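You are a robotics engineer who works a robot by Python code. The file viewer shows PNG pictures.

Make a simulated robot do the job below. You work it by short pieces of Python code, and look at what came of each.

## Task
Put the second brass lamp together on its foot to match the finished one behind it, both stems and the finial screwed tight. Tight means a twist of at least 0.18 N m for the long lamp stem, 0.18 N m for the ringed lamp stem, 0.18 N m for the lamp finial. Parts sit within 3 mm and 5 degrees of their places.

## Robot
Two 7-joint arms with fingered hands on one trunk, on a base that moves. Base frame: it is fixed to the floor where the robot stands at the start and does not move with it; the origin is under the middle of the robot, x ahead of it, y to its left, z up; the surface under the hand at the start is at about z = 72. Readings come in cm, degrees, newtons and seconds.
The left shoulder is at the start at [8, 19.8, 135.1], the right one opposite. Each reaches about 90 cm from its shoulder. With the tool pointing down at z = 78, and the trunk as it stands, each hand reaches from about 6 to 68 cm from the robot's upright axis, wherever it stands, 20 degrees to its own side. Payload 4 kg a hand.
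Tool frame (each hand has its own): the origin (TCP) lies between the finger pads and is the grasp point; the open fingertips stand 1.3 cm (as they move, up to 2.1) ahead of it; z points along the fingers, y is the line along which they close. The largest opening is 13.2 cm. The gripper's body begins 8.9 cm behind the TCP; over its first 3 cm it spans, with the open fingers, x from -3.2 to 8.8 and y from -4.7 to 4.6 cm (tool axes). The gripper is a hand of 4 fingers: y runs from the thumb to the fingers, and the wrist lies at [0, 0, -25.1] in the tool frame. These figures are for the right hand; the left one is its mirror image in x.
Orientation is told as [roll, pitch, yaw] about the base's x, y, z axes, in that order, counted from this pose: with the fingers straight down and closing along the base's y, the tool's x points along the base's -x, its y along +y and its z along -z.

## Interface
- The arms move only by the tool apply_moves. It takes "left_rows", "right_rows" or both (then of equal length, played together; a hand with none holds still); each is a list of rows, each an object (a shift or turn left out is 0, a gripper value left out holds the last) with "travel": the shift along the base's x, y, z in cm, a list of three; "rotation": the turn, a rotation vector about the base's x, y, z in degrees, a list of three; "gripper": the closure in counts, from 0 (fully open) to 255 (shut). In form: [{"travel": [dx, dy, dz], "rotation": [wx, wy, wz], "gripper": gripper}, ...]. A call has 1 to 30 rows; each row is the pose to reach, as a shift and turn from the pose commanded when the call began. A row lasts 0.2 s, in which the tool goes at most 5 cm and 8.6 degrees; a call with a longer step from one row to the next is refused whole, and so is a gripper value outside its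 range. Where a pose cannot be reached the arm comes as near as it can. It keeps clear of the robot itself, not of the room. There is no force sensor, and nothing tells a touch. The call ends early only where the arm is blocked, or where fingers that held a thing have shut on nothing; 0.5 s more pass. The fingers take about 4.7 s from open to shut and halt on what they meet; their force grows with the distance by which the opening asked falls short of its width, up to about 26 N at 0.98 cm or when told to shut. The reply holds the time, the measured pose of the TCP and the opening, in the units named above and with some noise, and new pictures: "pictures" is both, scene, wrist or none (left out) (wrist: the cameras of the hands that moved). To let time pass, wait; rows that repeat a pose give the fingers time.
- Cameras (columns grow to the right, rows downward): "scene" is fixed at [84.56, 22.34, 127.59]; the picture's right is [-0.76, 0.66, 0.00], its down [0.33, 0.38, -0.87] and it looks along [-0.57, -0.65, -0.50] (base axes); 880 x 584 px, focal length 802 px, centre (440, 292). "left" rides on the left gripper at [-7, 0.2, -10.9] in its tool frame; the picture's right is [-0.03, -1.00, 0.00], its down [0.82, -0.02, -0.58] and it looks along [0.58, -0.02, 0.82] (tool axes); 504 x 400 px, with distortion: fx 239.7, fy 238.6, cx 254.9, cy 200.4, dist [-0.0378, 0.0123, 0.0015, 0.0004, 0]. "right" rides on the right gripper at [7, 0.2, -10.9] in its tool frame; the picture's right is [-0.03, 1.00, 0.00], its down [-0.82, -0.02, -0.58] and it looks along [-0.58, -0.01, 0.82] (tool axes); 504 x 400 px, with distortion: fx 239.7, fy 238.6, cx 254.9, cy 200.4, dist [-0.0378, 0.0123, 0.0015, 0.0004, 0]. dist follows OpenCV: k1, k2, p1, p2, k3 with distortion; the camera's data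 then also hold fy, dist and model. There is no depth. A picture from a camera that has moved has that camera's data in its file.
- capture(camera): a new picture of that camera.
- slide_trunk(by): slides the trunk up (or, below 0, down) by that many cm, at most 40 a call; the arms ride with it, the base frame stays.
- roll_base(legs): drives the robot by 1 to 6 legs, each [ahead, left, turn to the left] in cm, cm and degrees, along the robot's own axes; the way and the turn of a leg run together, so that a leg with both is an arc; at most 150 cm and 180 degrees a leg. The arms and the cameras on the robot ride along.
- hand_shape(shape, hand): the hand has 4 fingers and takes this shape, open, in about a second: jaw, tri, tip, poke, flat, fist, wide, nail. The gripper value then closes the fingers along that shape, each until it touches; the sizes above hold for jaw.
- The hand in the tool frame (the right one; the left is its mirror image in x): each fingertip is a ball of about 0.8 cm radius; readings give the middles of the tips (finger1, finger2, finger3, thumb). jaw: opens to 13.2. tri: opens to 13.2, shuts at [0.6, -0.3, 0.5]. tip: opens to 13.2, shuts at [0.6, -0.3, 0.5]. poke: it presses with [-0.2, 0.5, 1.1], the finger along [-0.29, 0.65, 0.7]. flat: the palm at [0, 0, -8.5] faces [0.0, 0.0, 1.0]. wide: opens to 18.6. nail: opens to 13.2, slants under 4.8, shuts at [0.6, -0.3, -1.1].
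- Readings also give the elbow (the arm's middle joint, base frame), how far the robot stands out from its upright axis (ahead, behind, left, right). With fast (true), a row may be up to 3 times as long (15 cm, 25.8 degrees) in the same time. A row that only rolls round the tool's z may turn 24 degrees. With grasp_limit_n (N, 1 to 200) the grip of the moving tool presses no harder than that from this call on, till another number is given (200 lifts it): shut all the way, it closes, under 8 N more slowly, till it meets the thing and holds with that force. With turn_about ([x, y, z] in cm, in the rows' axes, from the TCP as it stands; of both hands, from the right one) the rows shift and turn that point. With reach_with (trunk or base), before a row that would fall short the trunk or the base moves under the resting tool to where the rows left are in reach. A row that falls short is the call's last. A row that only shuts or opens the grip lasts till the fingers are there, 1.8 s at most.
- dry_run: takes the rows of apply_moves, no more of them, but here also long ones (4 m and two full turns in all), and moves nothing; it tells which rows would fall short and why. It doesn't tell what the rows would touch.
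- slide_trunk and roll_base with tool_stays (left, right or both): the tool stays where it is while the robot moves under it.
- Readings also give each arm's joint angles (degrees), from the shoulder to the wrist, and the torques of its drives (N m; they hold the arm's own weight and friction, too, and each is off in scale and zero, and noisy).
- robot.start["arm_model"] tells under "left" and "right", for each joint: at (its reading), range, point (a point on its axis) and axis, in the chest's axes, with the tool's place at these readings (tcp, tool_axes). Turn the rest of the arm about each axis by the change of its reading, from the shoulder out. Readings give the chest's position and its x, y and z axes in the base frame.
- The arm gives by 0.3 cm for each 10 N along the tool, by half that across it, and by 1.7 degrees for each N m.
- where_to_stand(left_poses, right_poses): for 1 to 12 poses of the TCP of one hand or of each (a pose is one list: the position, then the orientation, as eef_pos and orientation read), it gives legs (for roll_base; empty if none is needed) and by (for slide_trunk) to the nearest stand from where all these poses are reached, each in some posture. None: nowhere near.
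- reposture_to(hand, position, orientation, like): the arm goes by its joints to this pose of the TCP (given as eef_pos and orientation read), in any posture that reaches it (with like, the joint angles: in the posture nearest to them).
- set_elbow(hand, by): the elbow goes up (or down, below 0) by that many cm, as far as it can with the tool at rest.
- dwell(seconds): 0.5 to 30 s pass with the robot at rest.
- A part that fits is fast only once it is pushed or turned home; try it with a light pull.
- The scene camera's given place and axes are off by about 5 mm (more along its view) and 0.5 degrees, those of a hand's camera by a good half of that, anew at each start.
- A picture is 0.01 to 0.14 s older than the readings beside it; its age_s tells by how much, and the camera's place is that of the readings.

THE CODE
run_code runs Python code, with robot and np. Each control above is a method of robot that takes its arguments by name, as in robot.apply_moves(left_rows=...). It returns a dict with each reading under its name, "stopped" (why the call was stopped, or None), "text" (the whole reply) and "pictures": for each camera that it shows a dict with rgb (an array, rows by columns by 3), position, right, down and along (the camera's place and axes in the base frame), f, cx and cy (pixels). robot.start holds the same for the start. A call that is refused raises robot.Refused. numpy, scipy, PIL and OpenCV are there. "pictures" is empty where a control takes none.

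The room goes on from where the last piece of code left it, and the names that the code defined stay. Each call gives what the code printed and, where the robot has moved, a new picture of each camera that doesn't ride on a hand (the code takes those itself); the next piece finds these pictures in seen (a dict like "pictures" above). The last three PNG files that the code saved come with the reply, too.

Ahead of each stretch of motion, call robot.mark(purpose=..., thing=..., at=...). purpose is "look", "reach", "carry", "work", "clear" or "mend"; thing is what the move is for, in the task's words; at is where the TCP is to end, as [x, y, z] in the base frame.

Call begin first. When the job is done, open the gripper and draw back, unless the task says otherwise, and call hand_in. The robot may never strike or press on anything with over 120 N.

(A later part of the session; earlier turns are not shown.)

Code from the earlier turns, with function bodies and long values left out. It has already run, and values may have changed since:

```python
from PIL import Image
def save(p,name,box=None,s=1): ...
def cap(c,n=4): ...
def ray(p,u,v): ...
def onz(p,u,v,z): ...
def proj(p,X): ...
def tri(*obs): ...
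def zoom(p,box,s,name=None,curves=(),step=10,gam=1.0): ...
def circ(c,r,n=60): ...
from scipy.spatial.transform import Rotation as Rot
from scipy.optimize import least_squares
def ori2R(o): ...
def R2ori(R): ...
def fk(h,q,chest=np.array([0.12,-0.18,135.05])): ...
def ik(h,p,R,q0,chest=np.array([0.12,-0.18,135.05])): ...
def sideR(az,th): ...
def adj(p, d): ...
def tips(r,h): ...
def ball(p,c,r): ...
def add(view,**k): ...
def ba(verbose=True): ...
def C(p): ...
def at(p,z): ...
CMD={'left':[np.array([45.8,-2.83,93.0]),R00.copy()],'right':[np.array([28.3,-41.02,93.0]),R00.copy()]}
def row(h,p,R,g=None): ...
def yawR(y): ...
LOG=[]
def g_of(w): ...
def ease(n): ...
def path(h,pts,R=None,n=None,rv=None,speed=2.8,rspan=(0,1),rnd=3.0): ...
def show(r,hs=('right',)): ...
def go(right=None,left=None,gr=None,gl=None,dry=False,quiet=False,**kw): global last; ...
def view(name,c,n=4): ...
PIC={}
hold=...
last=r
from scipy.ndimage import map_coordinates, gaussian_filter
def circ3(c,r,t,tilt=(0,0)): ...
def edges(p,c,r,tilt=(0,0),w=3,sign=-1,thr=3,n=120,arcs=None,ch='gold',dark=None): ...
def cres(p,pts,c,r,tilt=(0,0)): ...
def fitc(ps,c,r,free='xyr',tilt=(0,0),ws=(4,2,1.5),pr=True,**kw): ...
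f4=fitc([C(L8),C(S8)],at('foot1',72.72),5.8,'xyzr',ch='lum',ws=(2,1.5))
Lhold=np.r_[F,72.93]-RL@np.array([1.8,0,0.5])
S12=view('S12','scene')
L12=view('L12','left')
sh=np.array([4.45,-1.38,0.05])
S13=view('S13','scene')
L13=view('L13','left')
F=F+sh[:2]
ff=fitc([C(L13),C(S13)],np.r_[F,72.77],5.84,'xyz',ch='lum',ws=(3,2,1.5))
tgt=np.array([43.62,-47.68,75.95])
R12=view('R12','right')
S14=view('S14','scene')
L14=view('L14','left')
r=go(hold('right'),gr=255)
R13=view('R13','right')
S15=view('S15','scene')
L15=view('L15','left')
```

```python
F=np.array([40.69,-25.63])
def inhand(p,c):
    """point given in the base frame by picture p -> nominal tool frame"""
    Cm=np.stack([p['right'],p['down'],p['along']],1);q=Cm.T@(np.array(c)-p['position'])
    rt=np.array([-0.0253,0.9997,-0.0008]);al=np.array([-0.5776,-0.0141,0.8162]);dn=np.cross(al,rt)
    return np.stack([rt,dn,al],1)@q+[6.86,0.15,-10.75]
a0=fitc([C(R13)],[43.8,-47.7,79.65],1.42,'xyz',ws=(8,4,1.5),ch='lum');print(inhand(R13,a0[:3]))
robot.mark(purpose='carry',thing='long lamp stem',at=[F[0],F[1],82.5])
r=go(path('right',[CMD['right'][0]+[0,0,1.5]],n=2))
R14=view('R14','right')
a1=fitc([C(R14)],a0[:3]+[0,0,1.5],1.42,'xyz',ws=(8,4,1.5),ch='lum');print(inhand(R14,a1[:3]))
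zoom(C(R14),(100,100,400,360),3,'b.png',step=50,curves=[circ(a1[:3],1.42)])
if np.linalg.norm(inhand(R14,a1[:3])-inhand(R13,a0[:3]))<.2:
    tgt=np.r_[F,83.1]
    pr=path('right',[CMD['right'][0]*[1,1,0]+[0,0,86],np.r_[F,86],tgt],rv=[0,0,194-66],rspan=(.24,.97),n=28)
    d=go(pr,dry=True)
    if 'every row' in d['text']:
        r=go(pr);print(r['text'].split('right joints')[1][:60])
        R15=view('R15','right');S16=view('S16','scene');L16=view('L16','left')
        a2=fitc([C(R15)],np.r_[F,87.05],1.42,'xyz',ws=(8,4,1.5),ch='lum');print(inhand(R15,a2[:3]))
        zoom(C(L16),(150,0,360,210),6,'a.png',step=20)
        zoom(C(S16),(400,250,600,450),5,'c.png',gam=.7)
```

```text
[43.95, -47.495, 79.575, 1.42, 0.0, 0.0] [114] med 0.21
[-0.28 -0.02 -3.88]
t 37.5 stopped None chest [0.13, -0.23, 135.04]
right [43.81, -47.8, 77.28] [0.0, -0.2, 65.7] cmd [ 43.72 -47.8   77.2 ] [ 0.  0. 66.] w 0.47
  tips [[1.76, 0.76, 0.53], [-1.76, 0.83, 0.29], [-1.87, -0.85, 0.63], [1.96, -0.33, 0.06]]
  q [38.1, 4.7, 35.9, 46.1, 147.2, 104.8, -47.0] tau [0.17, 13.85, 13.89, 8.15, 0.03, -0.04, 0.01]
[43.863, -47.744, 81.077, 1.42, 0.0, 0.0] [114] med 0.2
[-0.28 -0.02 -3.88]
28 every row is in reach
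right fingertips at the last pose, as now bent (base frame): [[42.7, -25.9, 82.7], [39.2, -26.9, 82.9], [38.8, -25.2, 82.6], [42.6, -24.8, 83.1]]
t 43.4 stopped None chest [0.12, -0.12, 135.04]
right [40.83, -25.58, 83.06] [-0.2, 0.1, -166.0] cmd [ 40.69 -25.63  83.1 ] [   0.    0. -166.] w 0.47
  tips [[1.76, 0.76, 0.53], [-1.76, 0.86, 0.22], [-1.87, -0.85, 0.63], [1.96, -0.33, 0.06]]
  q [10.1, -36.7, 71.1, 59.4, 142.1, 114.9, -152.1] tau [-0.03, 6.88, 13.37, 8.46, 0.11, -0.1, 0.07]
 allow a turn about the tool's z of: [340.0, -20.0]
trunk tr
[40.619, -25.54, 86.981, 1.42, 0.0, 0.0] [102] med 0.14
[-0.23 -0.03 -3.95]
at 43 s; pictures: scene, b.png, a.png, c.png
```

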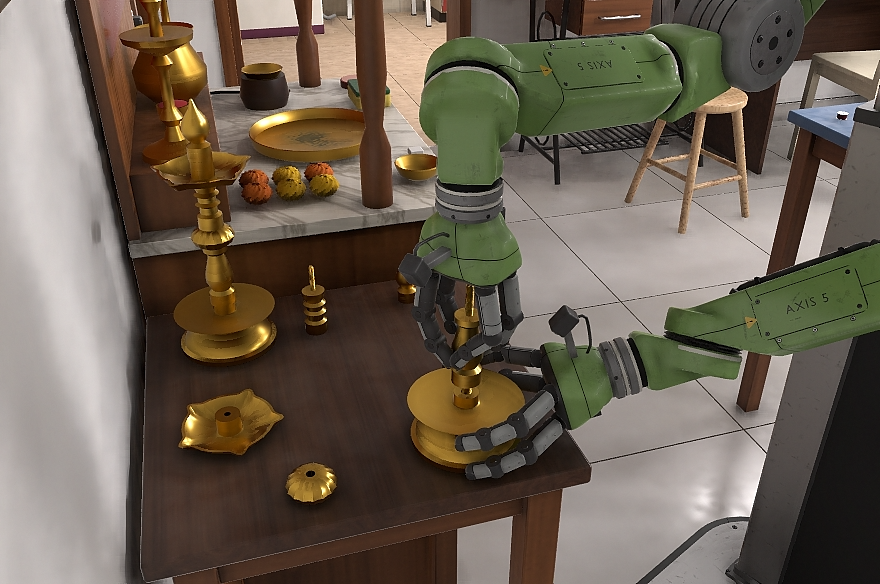

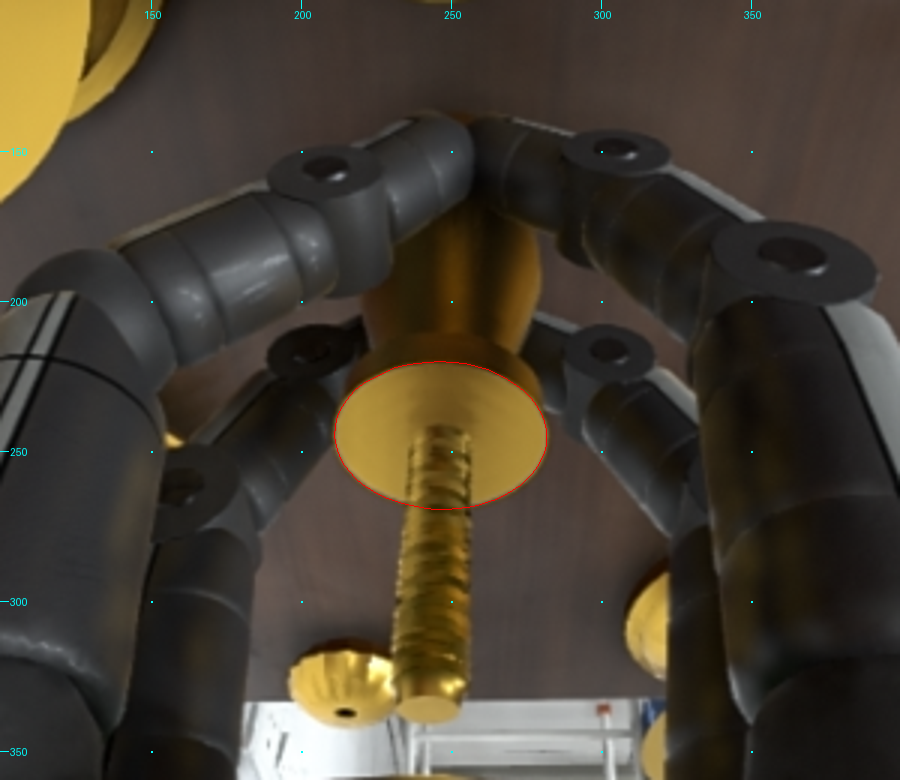

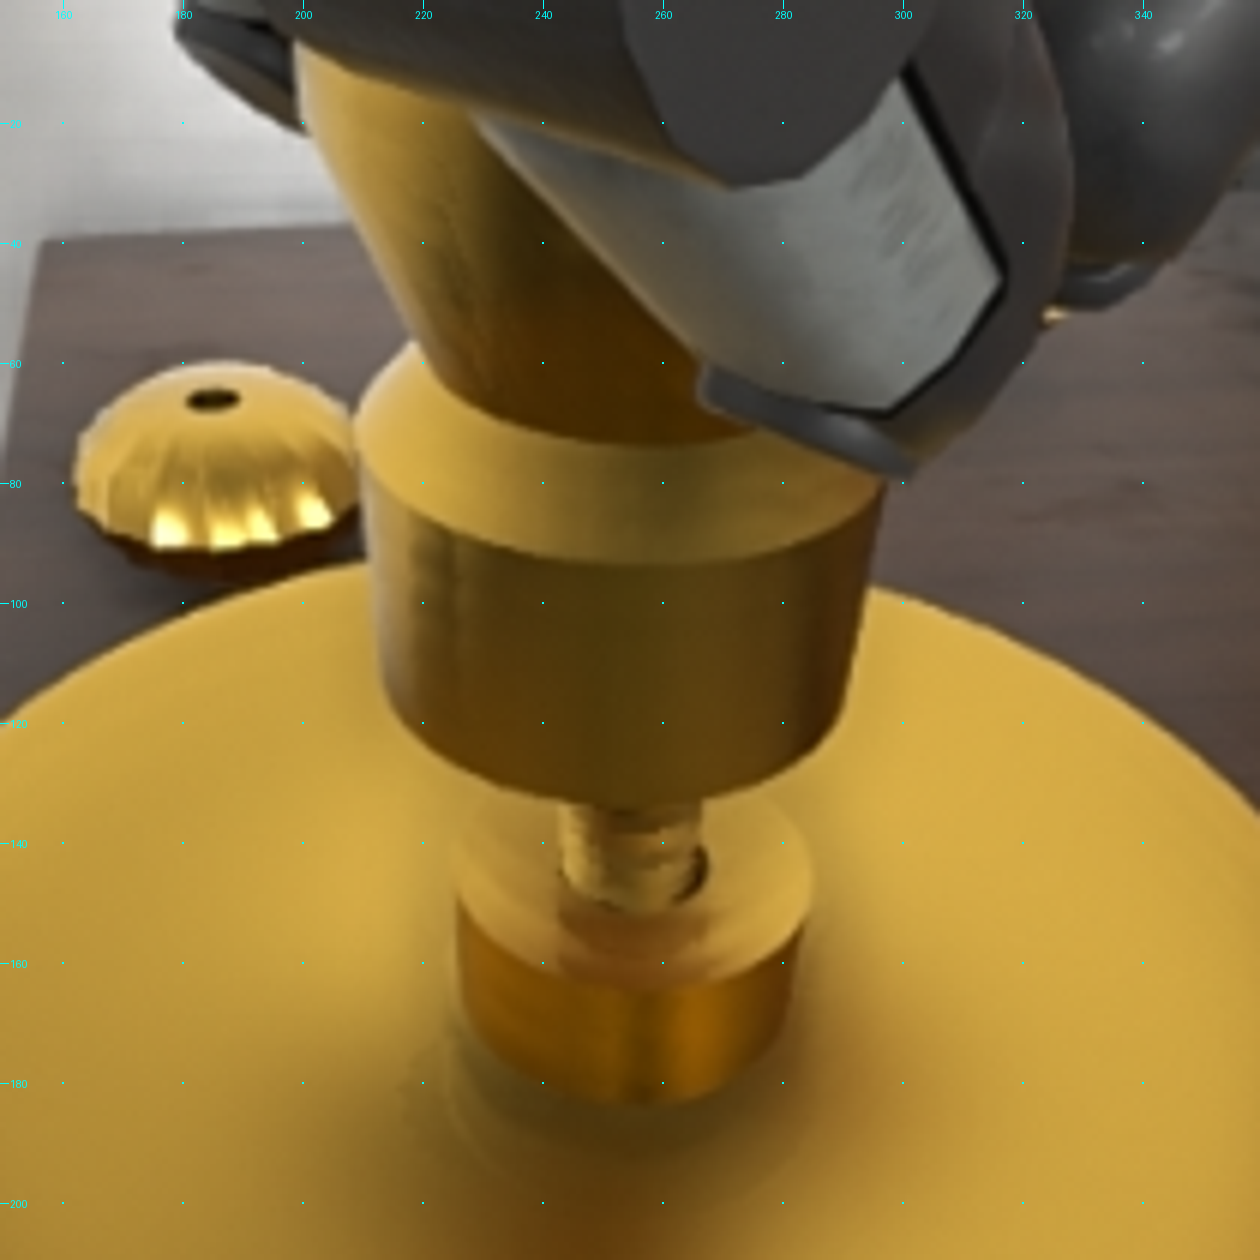

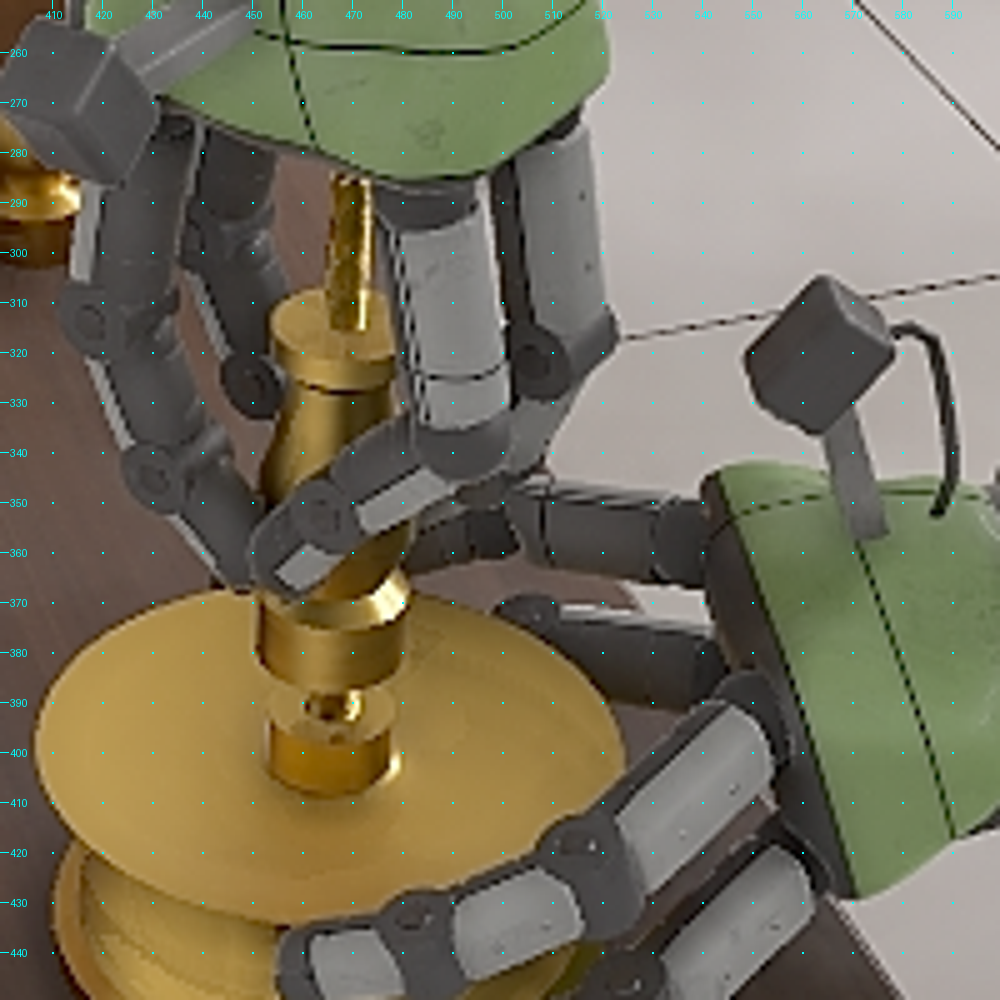

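```python
def same(p,ref):
    q=dict(p)
    for k in ['position','right','down','along']: q[k]=ref[k]
    return C(q)
print(L15['position'],L16['position'])
tip=fitc([C(L15),C(S15)],np.r_[F,78.8],.405,'xyz',ch='lum',ws=(3,2,1.2))
tipL=fitc([C(L15)],np.r_[F,78.8],.405,'xyr',ch='lum',ws=(3,2,1.2))
Lq=same(L16,L15);Sq=C(S16)
def fit2(items,c,r,free='xyz',ws=(4,2,1.2),pr=True):
    x=np.r_[c,r].astype(float);idx=['xyzr'.index(k) for k in free]
    for w in ws:
        E=[edges(p,x[:3],x[3],w=w*kw.get('ws',1),**{k:v for k,v in kw.items() if k!='ws'}) for p,kw in items]
        def f(v):
            y=x.copy();y[idx]=v;return np.concatenate([cres(it[0],e,y[:3],y[3]) for it,e in zip(items,E) if len(e)])
        s=least_squares(f,x[idx],loss='cauchy',f_scale=w/5,jac='3-point');x[idx]=s.x
    if pr: print(np.round(x,3).tolist(),[len(e) for e in E],'med',round(float(np.median(np.abs(s.fun))),2))
    return x
b=fit2([(Lq,dict(ch='lum',sign=1,arcs=[(65,225)],thr=2,ws=1.5)),(Sq,dict(ch='lum',sign=0,arcs=[(-35,130)]))],np.r_[F,79.35],1.4,'xyzr')
sh=fit2([(Lq,dict(ch='lum',sign=-1,arcs=[(75,215)],thr=2,ws=1.5)),(Sq,dict(ch='lum',sign=0,arcs=[(-35,130)]))],np.r_[b[:2],b[2]+1.4],1.4,'xyzr')
im=Image.new('RGB',(1440,1440))
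im.paste(zoom(Lq,(195,50,315,170),6,curves=[circ(b[:3],b[3]),circ(sh[:3],sh[3]),circ(tip[:3],.405)]),(0,0))
im.paste(zoom(Sq,(435,355,495,415),12,curves=[circ(b[:3],b[3]),circ(sh[:3],sh[3]),circ(tip[:3],.405)]),(720,0))
im.paste(zoom(C(L15),(225,100,285,160),12,curves=[circ(tip[:3],.405)]),(0,720))
im.paste(zoom(C(S15),(435,355,495,415),12,curves=[circ(tip[:3],.405)]),(720,720));im.save('a.png')
```

```text
[ 33.97 -20.66  84.59] [ 33.97 -20.67  84.6 ]
[40.657, -25.701, 78.734, 0.405, 0.0, 0.0] [120, 120] med 0.13
[40.579, -25.648, 78.8, 0.397, 0.0, 0.0] [120] med 0.09
[40.761, -25.635, 79.372, 1.484] [50, 55] med 0.18
[40.693, -25.652, 80.884, 1.491] [46, 50] med 0.17
at 43 s; pictures: a.png
```

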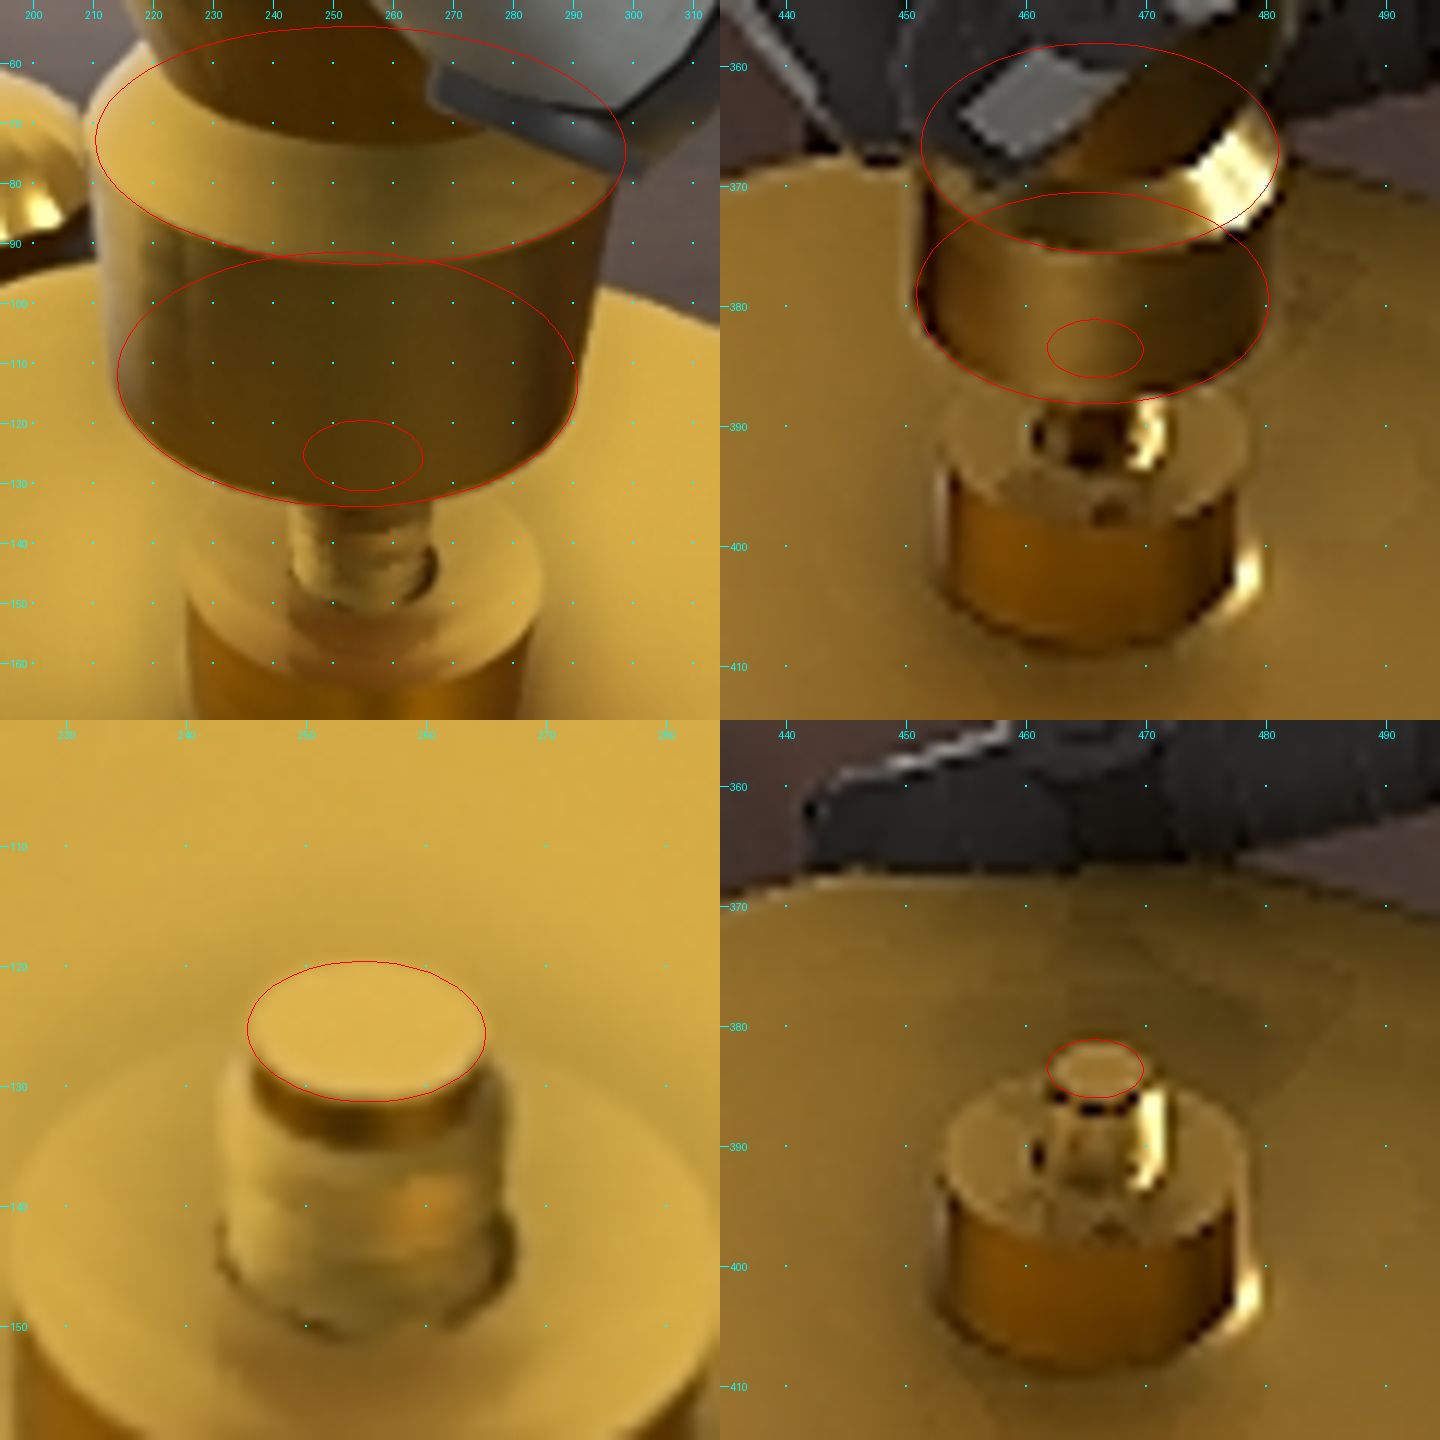

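```python
def stemb(z,name):
    Lq=C(view('L'+name,'left'));Sq=C(view('S'+name,'scene'));Rq=view('R'+name,'right')
    b=fit2([(Lq,dict(ch='lum',sign=1,arcs=[(65,225)],thr=2,ws=1.5)),(Sq,dict(ch='lum',sign=0,arcs=[(-35,130)]))],np.r_[tip[:2],z],1.46,'xyz')
    sh=fit2([(Lq,dict(ch='lum',sign=-1,arcs=[(75,215)],thr=2,ws=1.5)),(Sq,dict(ch='lum',sign=0,arcs=[(-35,130)]))],np.r_[b[:2],z+1.5],1.46,'xyz')
    a=fitc([C(Rq)],np.r_[tip[:2],z+7.6],1.42,'xyz',ws=(8,4,1.5),ch='lum');print('in hand',inhand(Rq,a[:3]))
    im=Image.new('RGB',(1440,1440))
    im.paste(zoom(Lq,(195,70,315,190),6,curves=[circ(b[:3],b[3]),circ(sh[:3],sh[3]),circ(tip[:3],.405)]),(0,0))
    im.paste(zoom(Sq,(435,355,495,415),12,gam=.7),(720,0))
    im.paste(zoom(C(Rq),(130,120,370,360),3,step=50,curves=[circ(a[:3],1.42)]),(0,720))
    im.paste(zoom(Sq,(380,250,620,490),3,step=50),(720,720));im.save('a.png');return b,sh,a
r=go(path('right',[CMD['right'][0]+[-.1,-.08,-.4],CMD['right'][0]+[-.1,-.08,-1.05]],n=4))
stemb(78.4,'17');
```

```text
t 44.4 stopped None chest [0.1, -0.11, 135.05]
right [40.78, -25.62, 82.29] [-0.2, 0.1, -166.0] cmd [ 40.59 -25.71  82.05] [   0.    0. -166.] w 0.47
  tips [[1.76, 0.76, 0.53], [-1.76, 0.86, 0.22], [-1.87, -0.85, 0.63], [1.96, -0.33, 0.06]]
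  q [10.3, -35.9, 69.7, 59.0, 143.0, 113.4, -151.4] tau [-0.33, 6.81, 13.27, 7.47, 0.0, -0.21, -0.02]
[40.713, -25.678, 78.516, 1.46] [32, 52] med 0.18
[40.679, -25.731, 80.049, 1.46] [44, 47] med 0.26
[40.602, -25.743, 86.269, 1.42, 0.0, 0.0] [94] med 0.14
in hand [-0.2   0.01 -3.96]
at 44 s; pictures: scene, a.png
```

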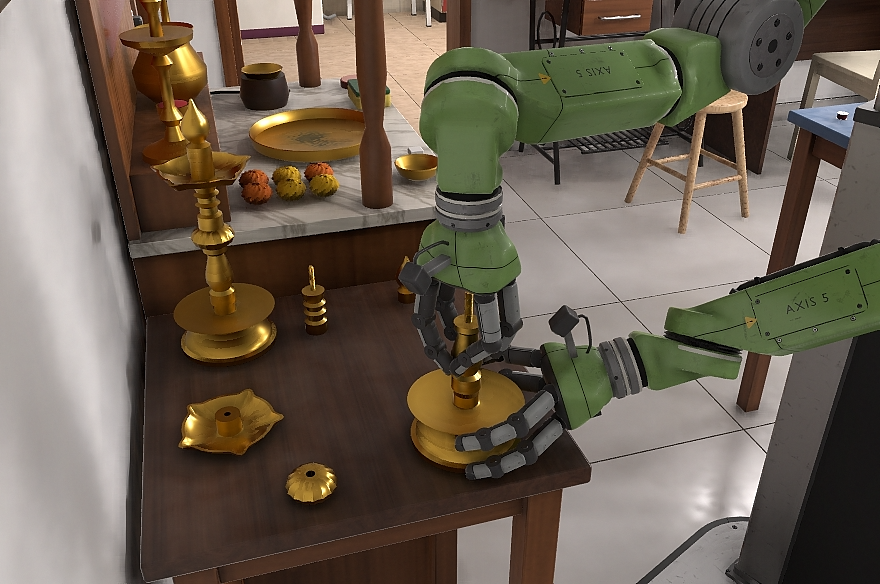

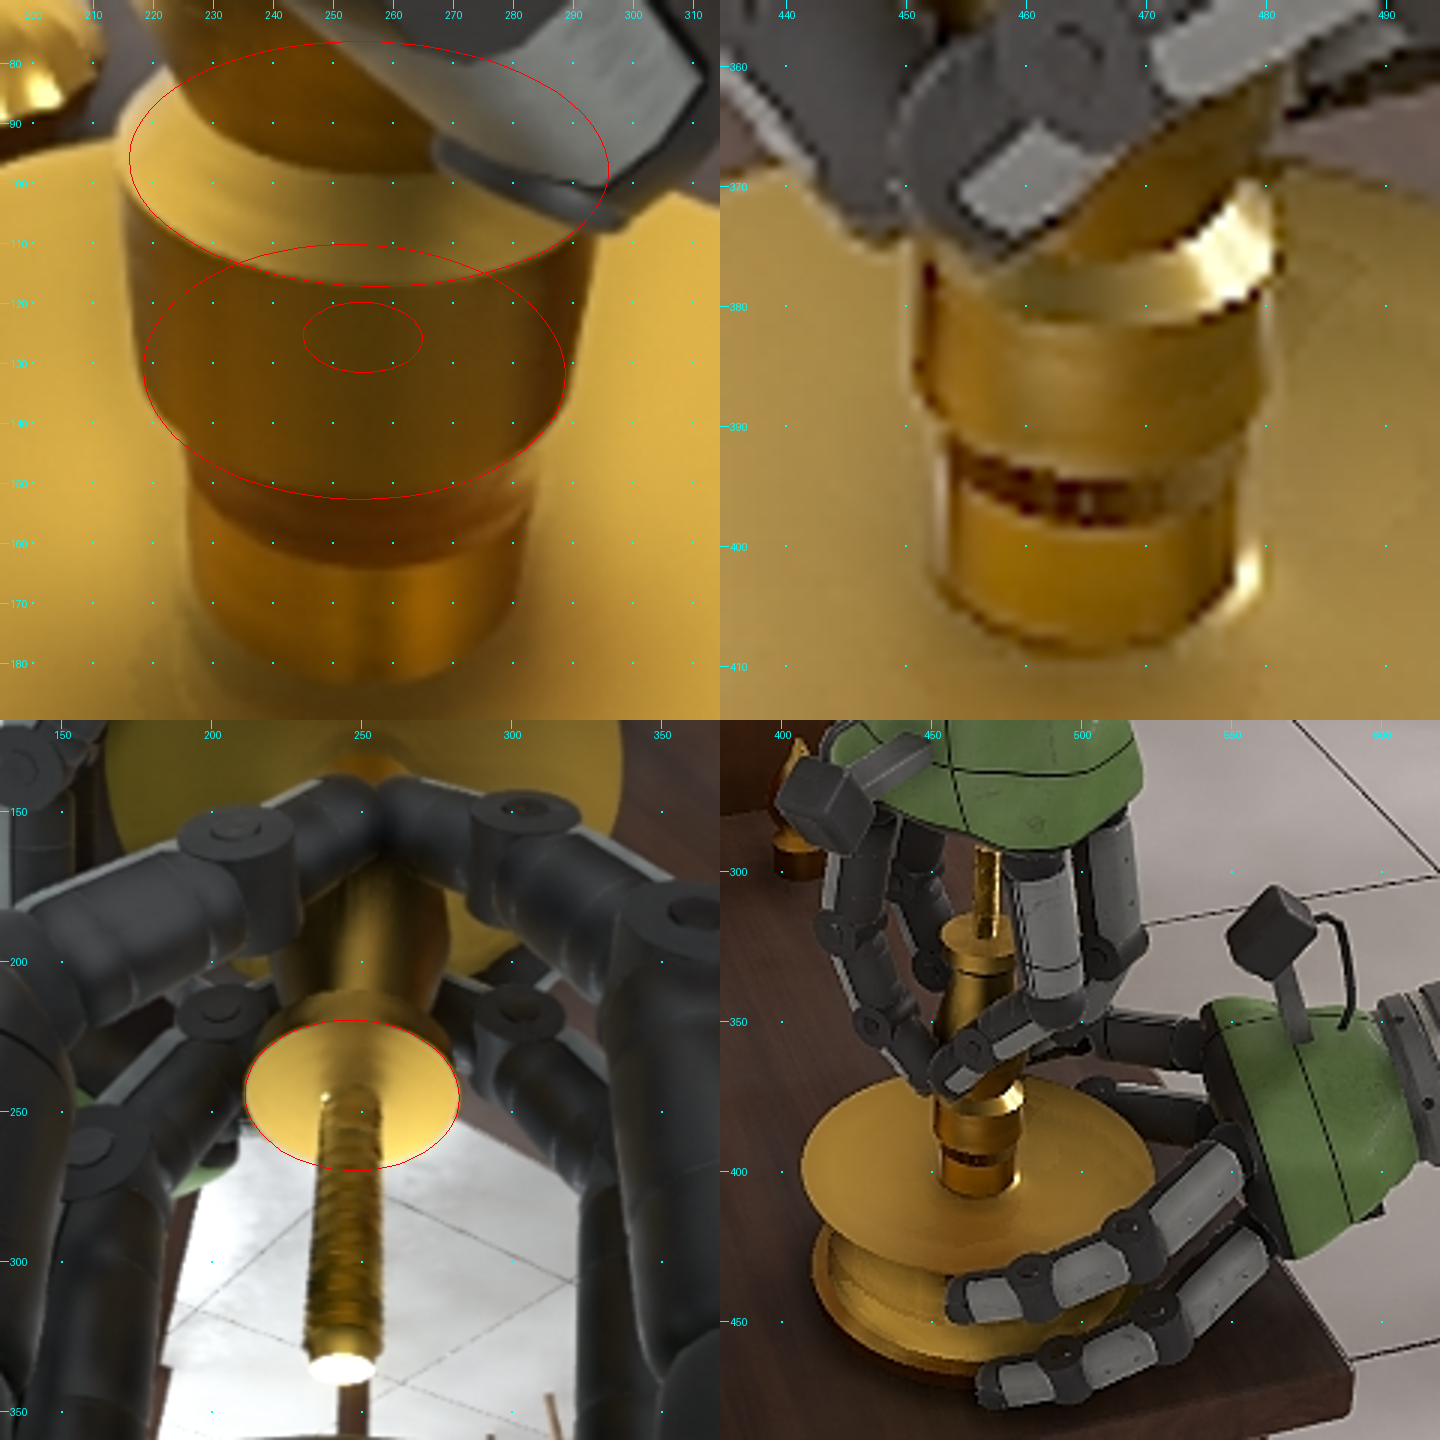

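```python
r=go(path('right',[CMD['right'][0]+[0,0.02,-.35]],n=2))
stemb(78.35,'18');
for dz in [0,-.01,-.03]:
    try:
        d=robot.dry_run(right_rows=[{'travel':[0,0,dz*i],'rotation':[0,0,-20*i]} for i in range(1,16)]);print(dz,d['text'][:300])
    except Exception as e: print(dz,e)
```

```text
t 44.9 stopped None chest [0.13, -0.11, 135.05]
right [40.67, -25.51, 82.03] [-0.2, -0.2, -166.1] cmd [ 40.59 -25.69  81.7 ] [   0.    0. -166.] w 0.43
  tips [[1.76, 0.76, 0.53], [-1.76, 0.86, 0.22], [-1.79, -0.71, 0.49], [1.96, -0.33, 0.06]]
  q [10.2, -35.5, 69.3, 58.6, 142.9, 113.2, -151.3] tau [-0.79, 4.75, 10.72, 6.69, 0.26, 0.19, 0.02]
[40.646, -25.78, 77.965, 1.46] [44, 49] med 0.35
[40.696, -25.713, 79.807, 1.46] [45, 45] med 0.29
[40.726, -25.609, 86.008, 1.42, 0.0, 0.0] [92] med 0.09
in hand [-0.1   0.   -3.95]
0 every row is in reach
right fingertips at the last pose, as now bent (base frame): [[41.9, -24.1, 81.3], [41.0, -27.6, 81.6], [39.5, -27.2, 81.3], [40.9, -23.6, 81.7]]
-0.01 every row is in reach
right fingertips at the last pose, as now bent (base frame): [[41.9, -24.1, 81.1], [41.0, -27.6, 81.4], [39.5, -27.2, 81.1], [40.9, -23.6, 81.5]]
-0.03 every row is in reach
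right fingertips at the last pose, as now bent (base frame): [[41.9, -24.1, 80.8], [41.0, -27.6, 81.1], [39.5, -27.2, 80.8], [40.9, -23.6, 81.2]]
at 45 s; pictures: scene, a.png
```

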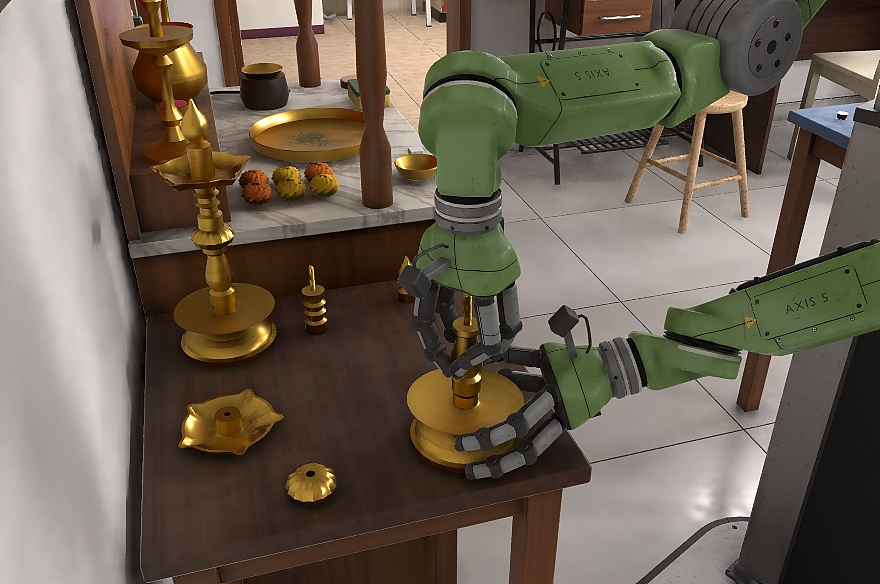

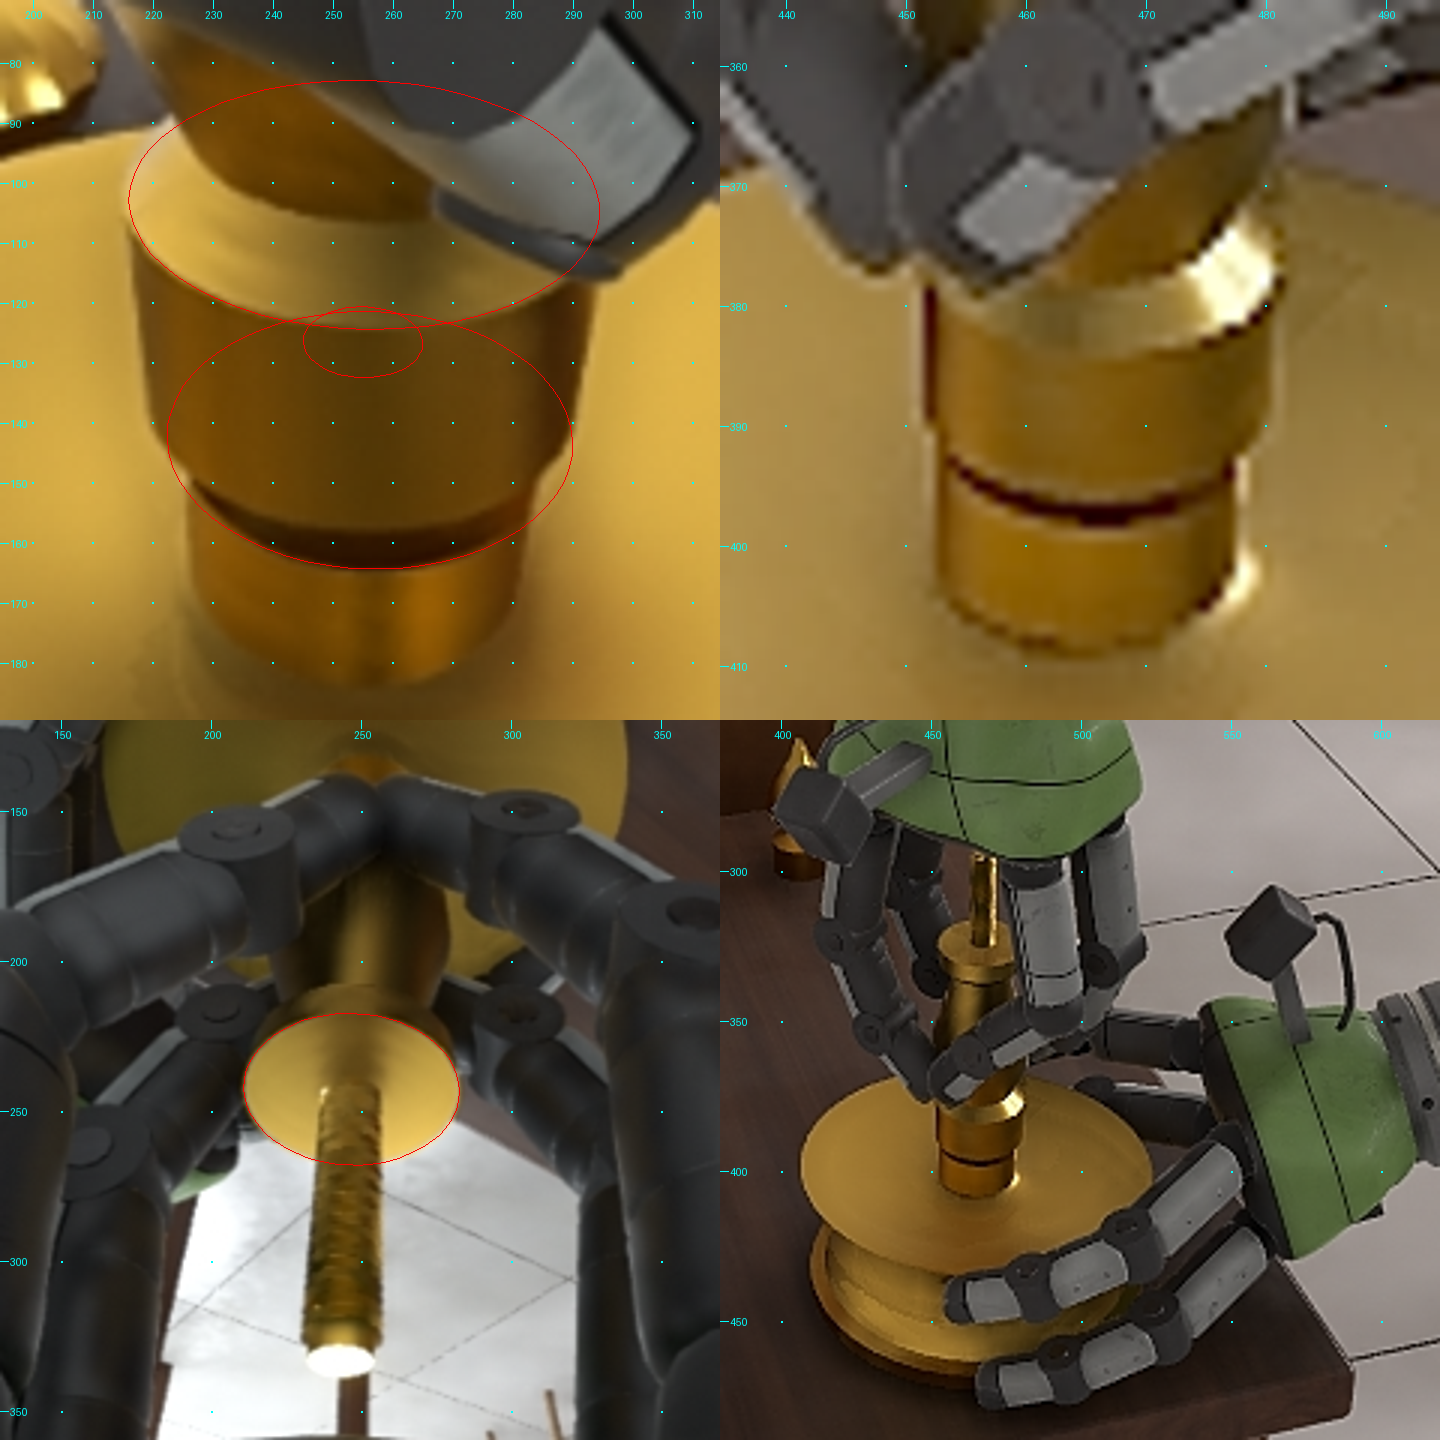

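```python
def twist(deg,dz=0,g=None,step=22,n=None,dxy=(0,0),quiet=False,**kw):
    global last
    if n is None: n=int(np.ceil(abs(deg)/step))+(1 if abs(deg)>60 else 0)
    w=np.ones(n)
    if n>3: w[0]=w[-1]=.5
    e=np.cumsum(w)/w.sum()
    rows=[{'travel':[float(dxy[0]*s),float(dxy[1]*s),float(dz*s)],'rotation':[0,0,float(deg*s)]} for s in e]
    if g is not None:
        for i,x in enumerate(rows): x['gripper']=float(g[i] if isinstance(g,list) else g)
    r=robot.apply_moves(right_rows=rows,**kw);last=r
    CMD['right']=[CMD['right'][0]+[dxy[0],dxy[1],dz],Rot.from_rotvec([0,0,deg],degrees=True).as_matrix()@CMD['right'][1]]
    LOG.append((r,{h:[CMD[h][0].copy(),CMD[h][1].copy()] for h in CMD}))
    if r['stopped'] or not r['text'].startswith('time_s'): print('NOTE',r['text'])
    if not quiet: show(r);print('  left',r['left_eef_pos'],r['left_orientation'],r['left_joint torques'])
    return r
robot.mark(purpose='work',thing='long lamp stem',at=[40.65,-25.68,81.4])
try:
    r=twist(-312,-.08,dxy=(.03,0))
except robot.Refused as e:
    print('refused',e)
stemb(78.15,'19');
```

```text
t 48.6 stopped None chest [0.15, -0.13, 135.33]
right [40.7, -25.66, 81.9] [0.0, -0.4, -118.3] cmd [ 40.62 -25.69  81.62] [   0.    0. -118.] w 0.43
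  tips [[1.76, 0.76, 0.53], [-1.76, 0.86, 0.22], [-1.79, -0.71, 0.49], [2.04, -0.17, 0.16]]
  q [9.8, -17.1, 31.1, 89.0, 132.9, 129.4, 151.8] tau [-0.61, 3.99, 7.46, 5.37, 0.3, 0.58, 0.06]
  left [40.64, -25.64, 74.93] [-0.1, -73.0, -34.9] [-0.03, 12.73, 6.33, 5.82, -0.57, 0.5, -0.02]
[40.653, -25.756, 77.977, 1.46] [51, 51] med 0.37
[40.696, -25.783, 79.646, 1.46] [44, 40] med 0.27
[40.76, -25.578, 85.721, 1.42, 0.0, 0.0] [102] med 0.07
in hand [-0.12  0.03 -3.95]
at 49 s; pictures: scene, a.png
```

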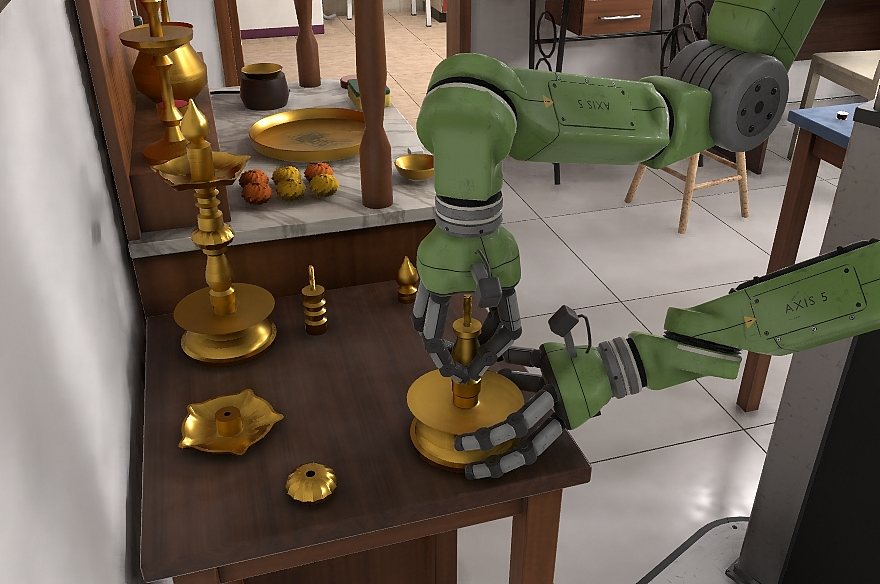

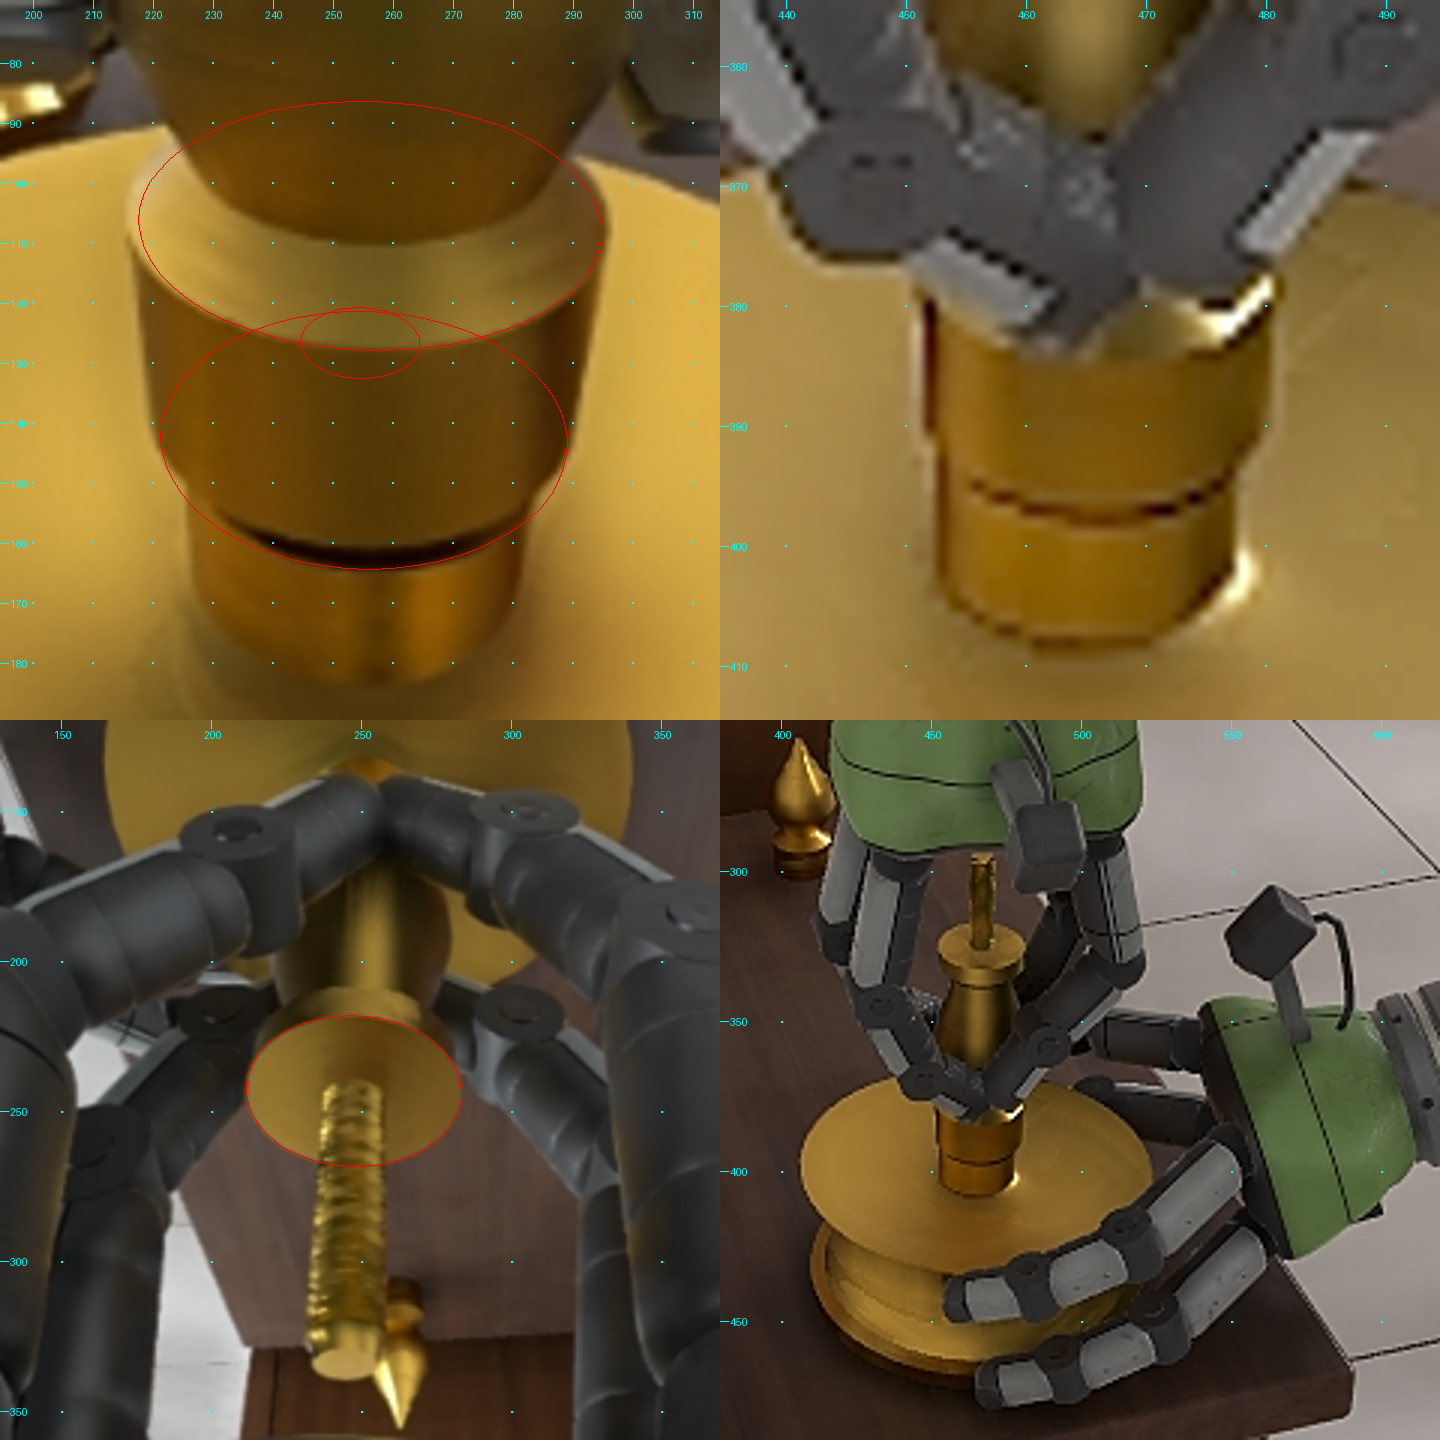

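```python
def rewind(deg,dz=0,dxy=(0,0),w=1.9,**kw):
    global last
    n=int(np.ceil(abs(deg)/23))+1;ww=np.ones(n);ww[0]=ww[-1]=.5;e=np.cumsum(ww)/ww.sum()
    rows=[{'gripper':g_of(w)}]+[{'travel':[float(dxy[0]*s),float(dxy[1]*s),float(dz*s)],'rotation':[0,0,float(deg*s)]} for s in e]
    rows.append(dict(rows[-1],gripper=255))
    r=robot.apply_moves(right_rows=rows,**kw);last=r
    CMD['right']=[CMD['right'][0]+[dxy[0],dxy[1],dz],Rot.from_rotvec([0,0,deg],degrees=True).as_matrix()@CMD['right'][1]]
    LOG.append((r,{h:[CMD[h][0].copy(),CMD[h][1].copy()] for h in CMD}))
    if r['stopped'] or not r['text'].startswith('time_s'): print('NOTE',r['text'])
    show(r);return r
def vedges(p,u0,u1,v0,v1,thr=2):
    Y=p['rgb'][v0:v1,u0:u1].astype(float)@[.5,.5,0];pr=Y.mean(1);s=np.arange(0,len(pr)-1,.05);g=np.gradient(gaussian_filter(np.interp(s,np.arange(len(pr)),pr),10),.05);a=np.abs(g)
    return [(round(v0+s[i],2),round(g[i],1)) for i in range(1,len(s)-1) if a[i]>thr and a[i]>a[i-1] and a[i]>=a[i+1]]
def ve(*a,**k): return [(float(x),float(y)) for x,y in vedges(*a,**k)]
r=rewind(310,dz=.05,dxy=(.04,0))
if not r['stopped']:
    r=twist(-315,-.13)
    stemb(78.02,'20')
for n in ['L15','L16','L17','L18','L19','L20']: print(n,ve(PIC[n],252,260,85,190))
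```

```text
t 54.0 stopped None chest [0.17, -0.19, 135.23]
right [40.68, -25.81, 81.54] [-0.1, -0.4, -168.0] cmd [ 40.66 -25.69  81.67] [   0.    0. -168.] w 0.44
  tips [[1.79, 0.9, 0.45], [-1.86, 0.52, 0.34], [-1.81, -0.58, 0.27], [2.1, -0.63, 0.2]]
  q [10.1, -34.4, 66.8, 60.0, 142.6, 113.3, -149.4] tau [-1.51, 7.01, 13.5, 8.78, 0.91, 0.47, 0.07]
t 57.7 stopped None chest [0.28, -0.2, 135.17]
right [40.77, -25.87, 81.4] [0.2, -0.1, -123.4] cmd [ 40.66 -25.69  81.54] [   0.    0. -123.] w 0.44
  tips [[1.79, 0.9, 0.45], [-1.86, 0.52, 0.34], [-1.81, -0.58, 0.27], [2.11, -0.45, 0.27]]
  q [10.2, -16.8, 30.0, 89.3, 133.8, 128.4, 157.2] tau [-0.68, 7.2, 11.54, 8.86, 0.72, 0.94, 0.05]
  left [40.68, -25.67, 74.92] [-0.2, -73.0, -34.9] [-0.56, 11.07, 5.41, 5.12, -0.33, 0.07, -0.08]
[40.711, -25.765, 77.919, 1.46] [51, 42] med 0.3
[40.651, -25.676, 79.576, 1.46] [43, 37] med 0.17
[40.893, -25.709, 85.676, 1.42, 0.0, 0.0] [103] med 0.08
in hand [ 0.01 -0.04 -4.32]
L15 [(90.65, 57.6), (119.65, 11.2), (131.25, -57.1), (135.4, 24.7), (141.25, -2.2), (144.5, -11.5), (151.6, 5.2), (156.4, 4.1), (164.25, -17.5), (179.4, -2.5), (183.4, 11.2), (187.85, 3.7)]
L16 [(93.55, -10.8), (134.25, -4.3), (138.45, 17.4), (141.5, -5.1), (144.5, 6.3), (147.65, 2.7), (150.9, -6.4), (155.6, 2.6), (159.3, 2.2), (161.65, -2.3), (180.25, -3.2)]
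L17 [(93.5, -2.5), (98.6, 14.4), (116.8, -12.5), (151.95, -5.7), (164.35, 14.3), (179.4, -3.6), (183.3, -2.2)]
L18 [(87.4, 10.6), (93.3, -6.8), (106.55, 14.1), (124.4, -15.7), (158.05, -15.5), (164.5, 31.2), (180.15, -3.7)]
L19 [(110.4, 17.2), (127.55, -19.2), (160.75, -26.0), (164.45, 35.0), (172.75, -2.3), (180.45, -4.2), (184.4, 2.1)]
L20 [(112.85, 14.4), (125.3, 2.3), (130.4, -23.4), (162.25, -13.8), (163.85, 18.4), (179.55, -3.2), (182.65, -3.1)]
at 58 s; pictures: scene, a.png
```

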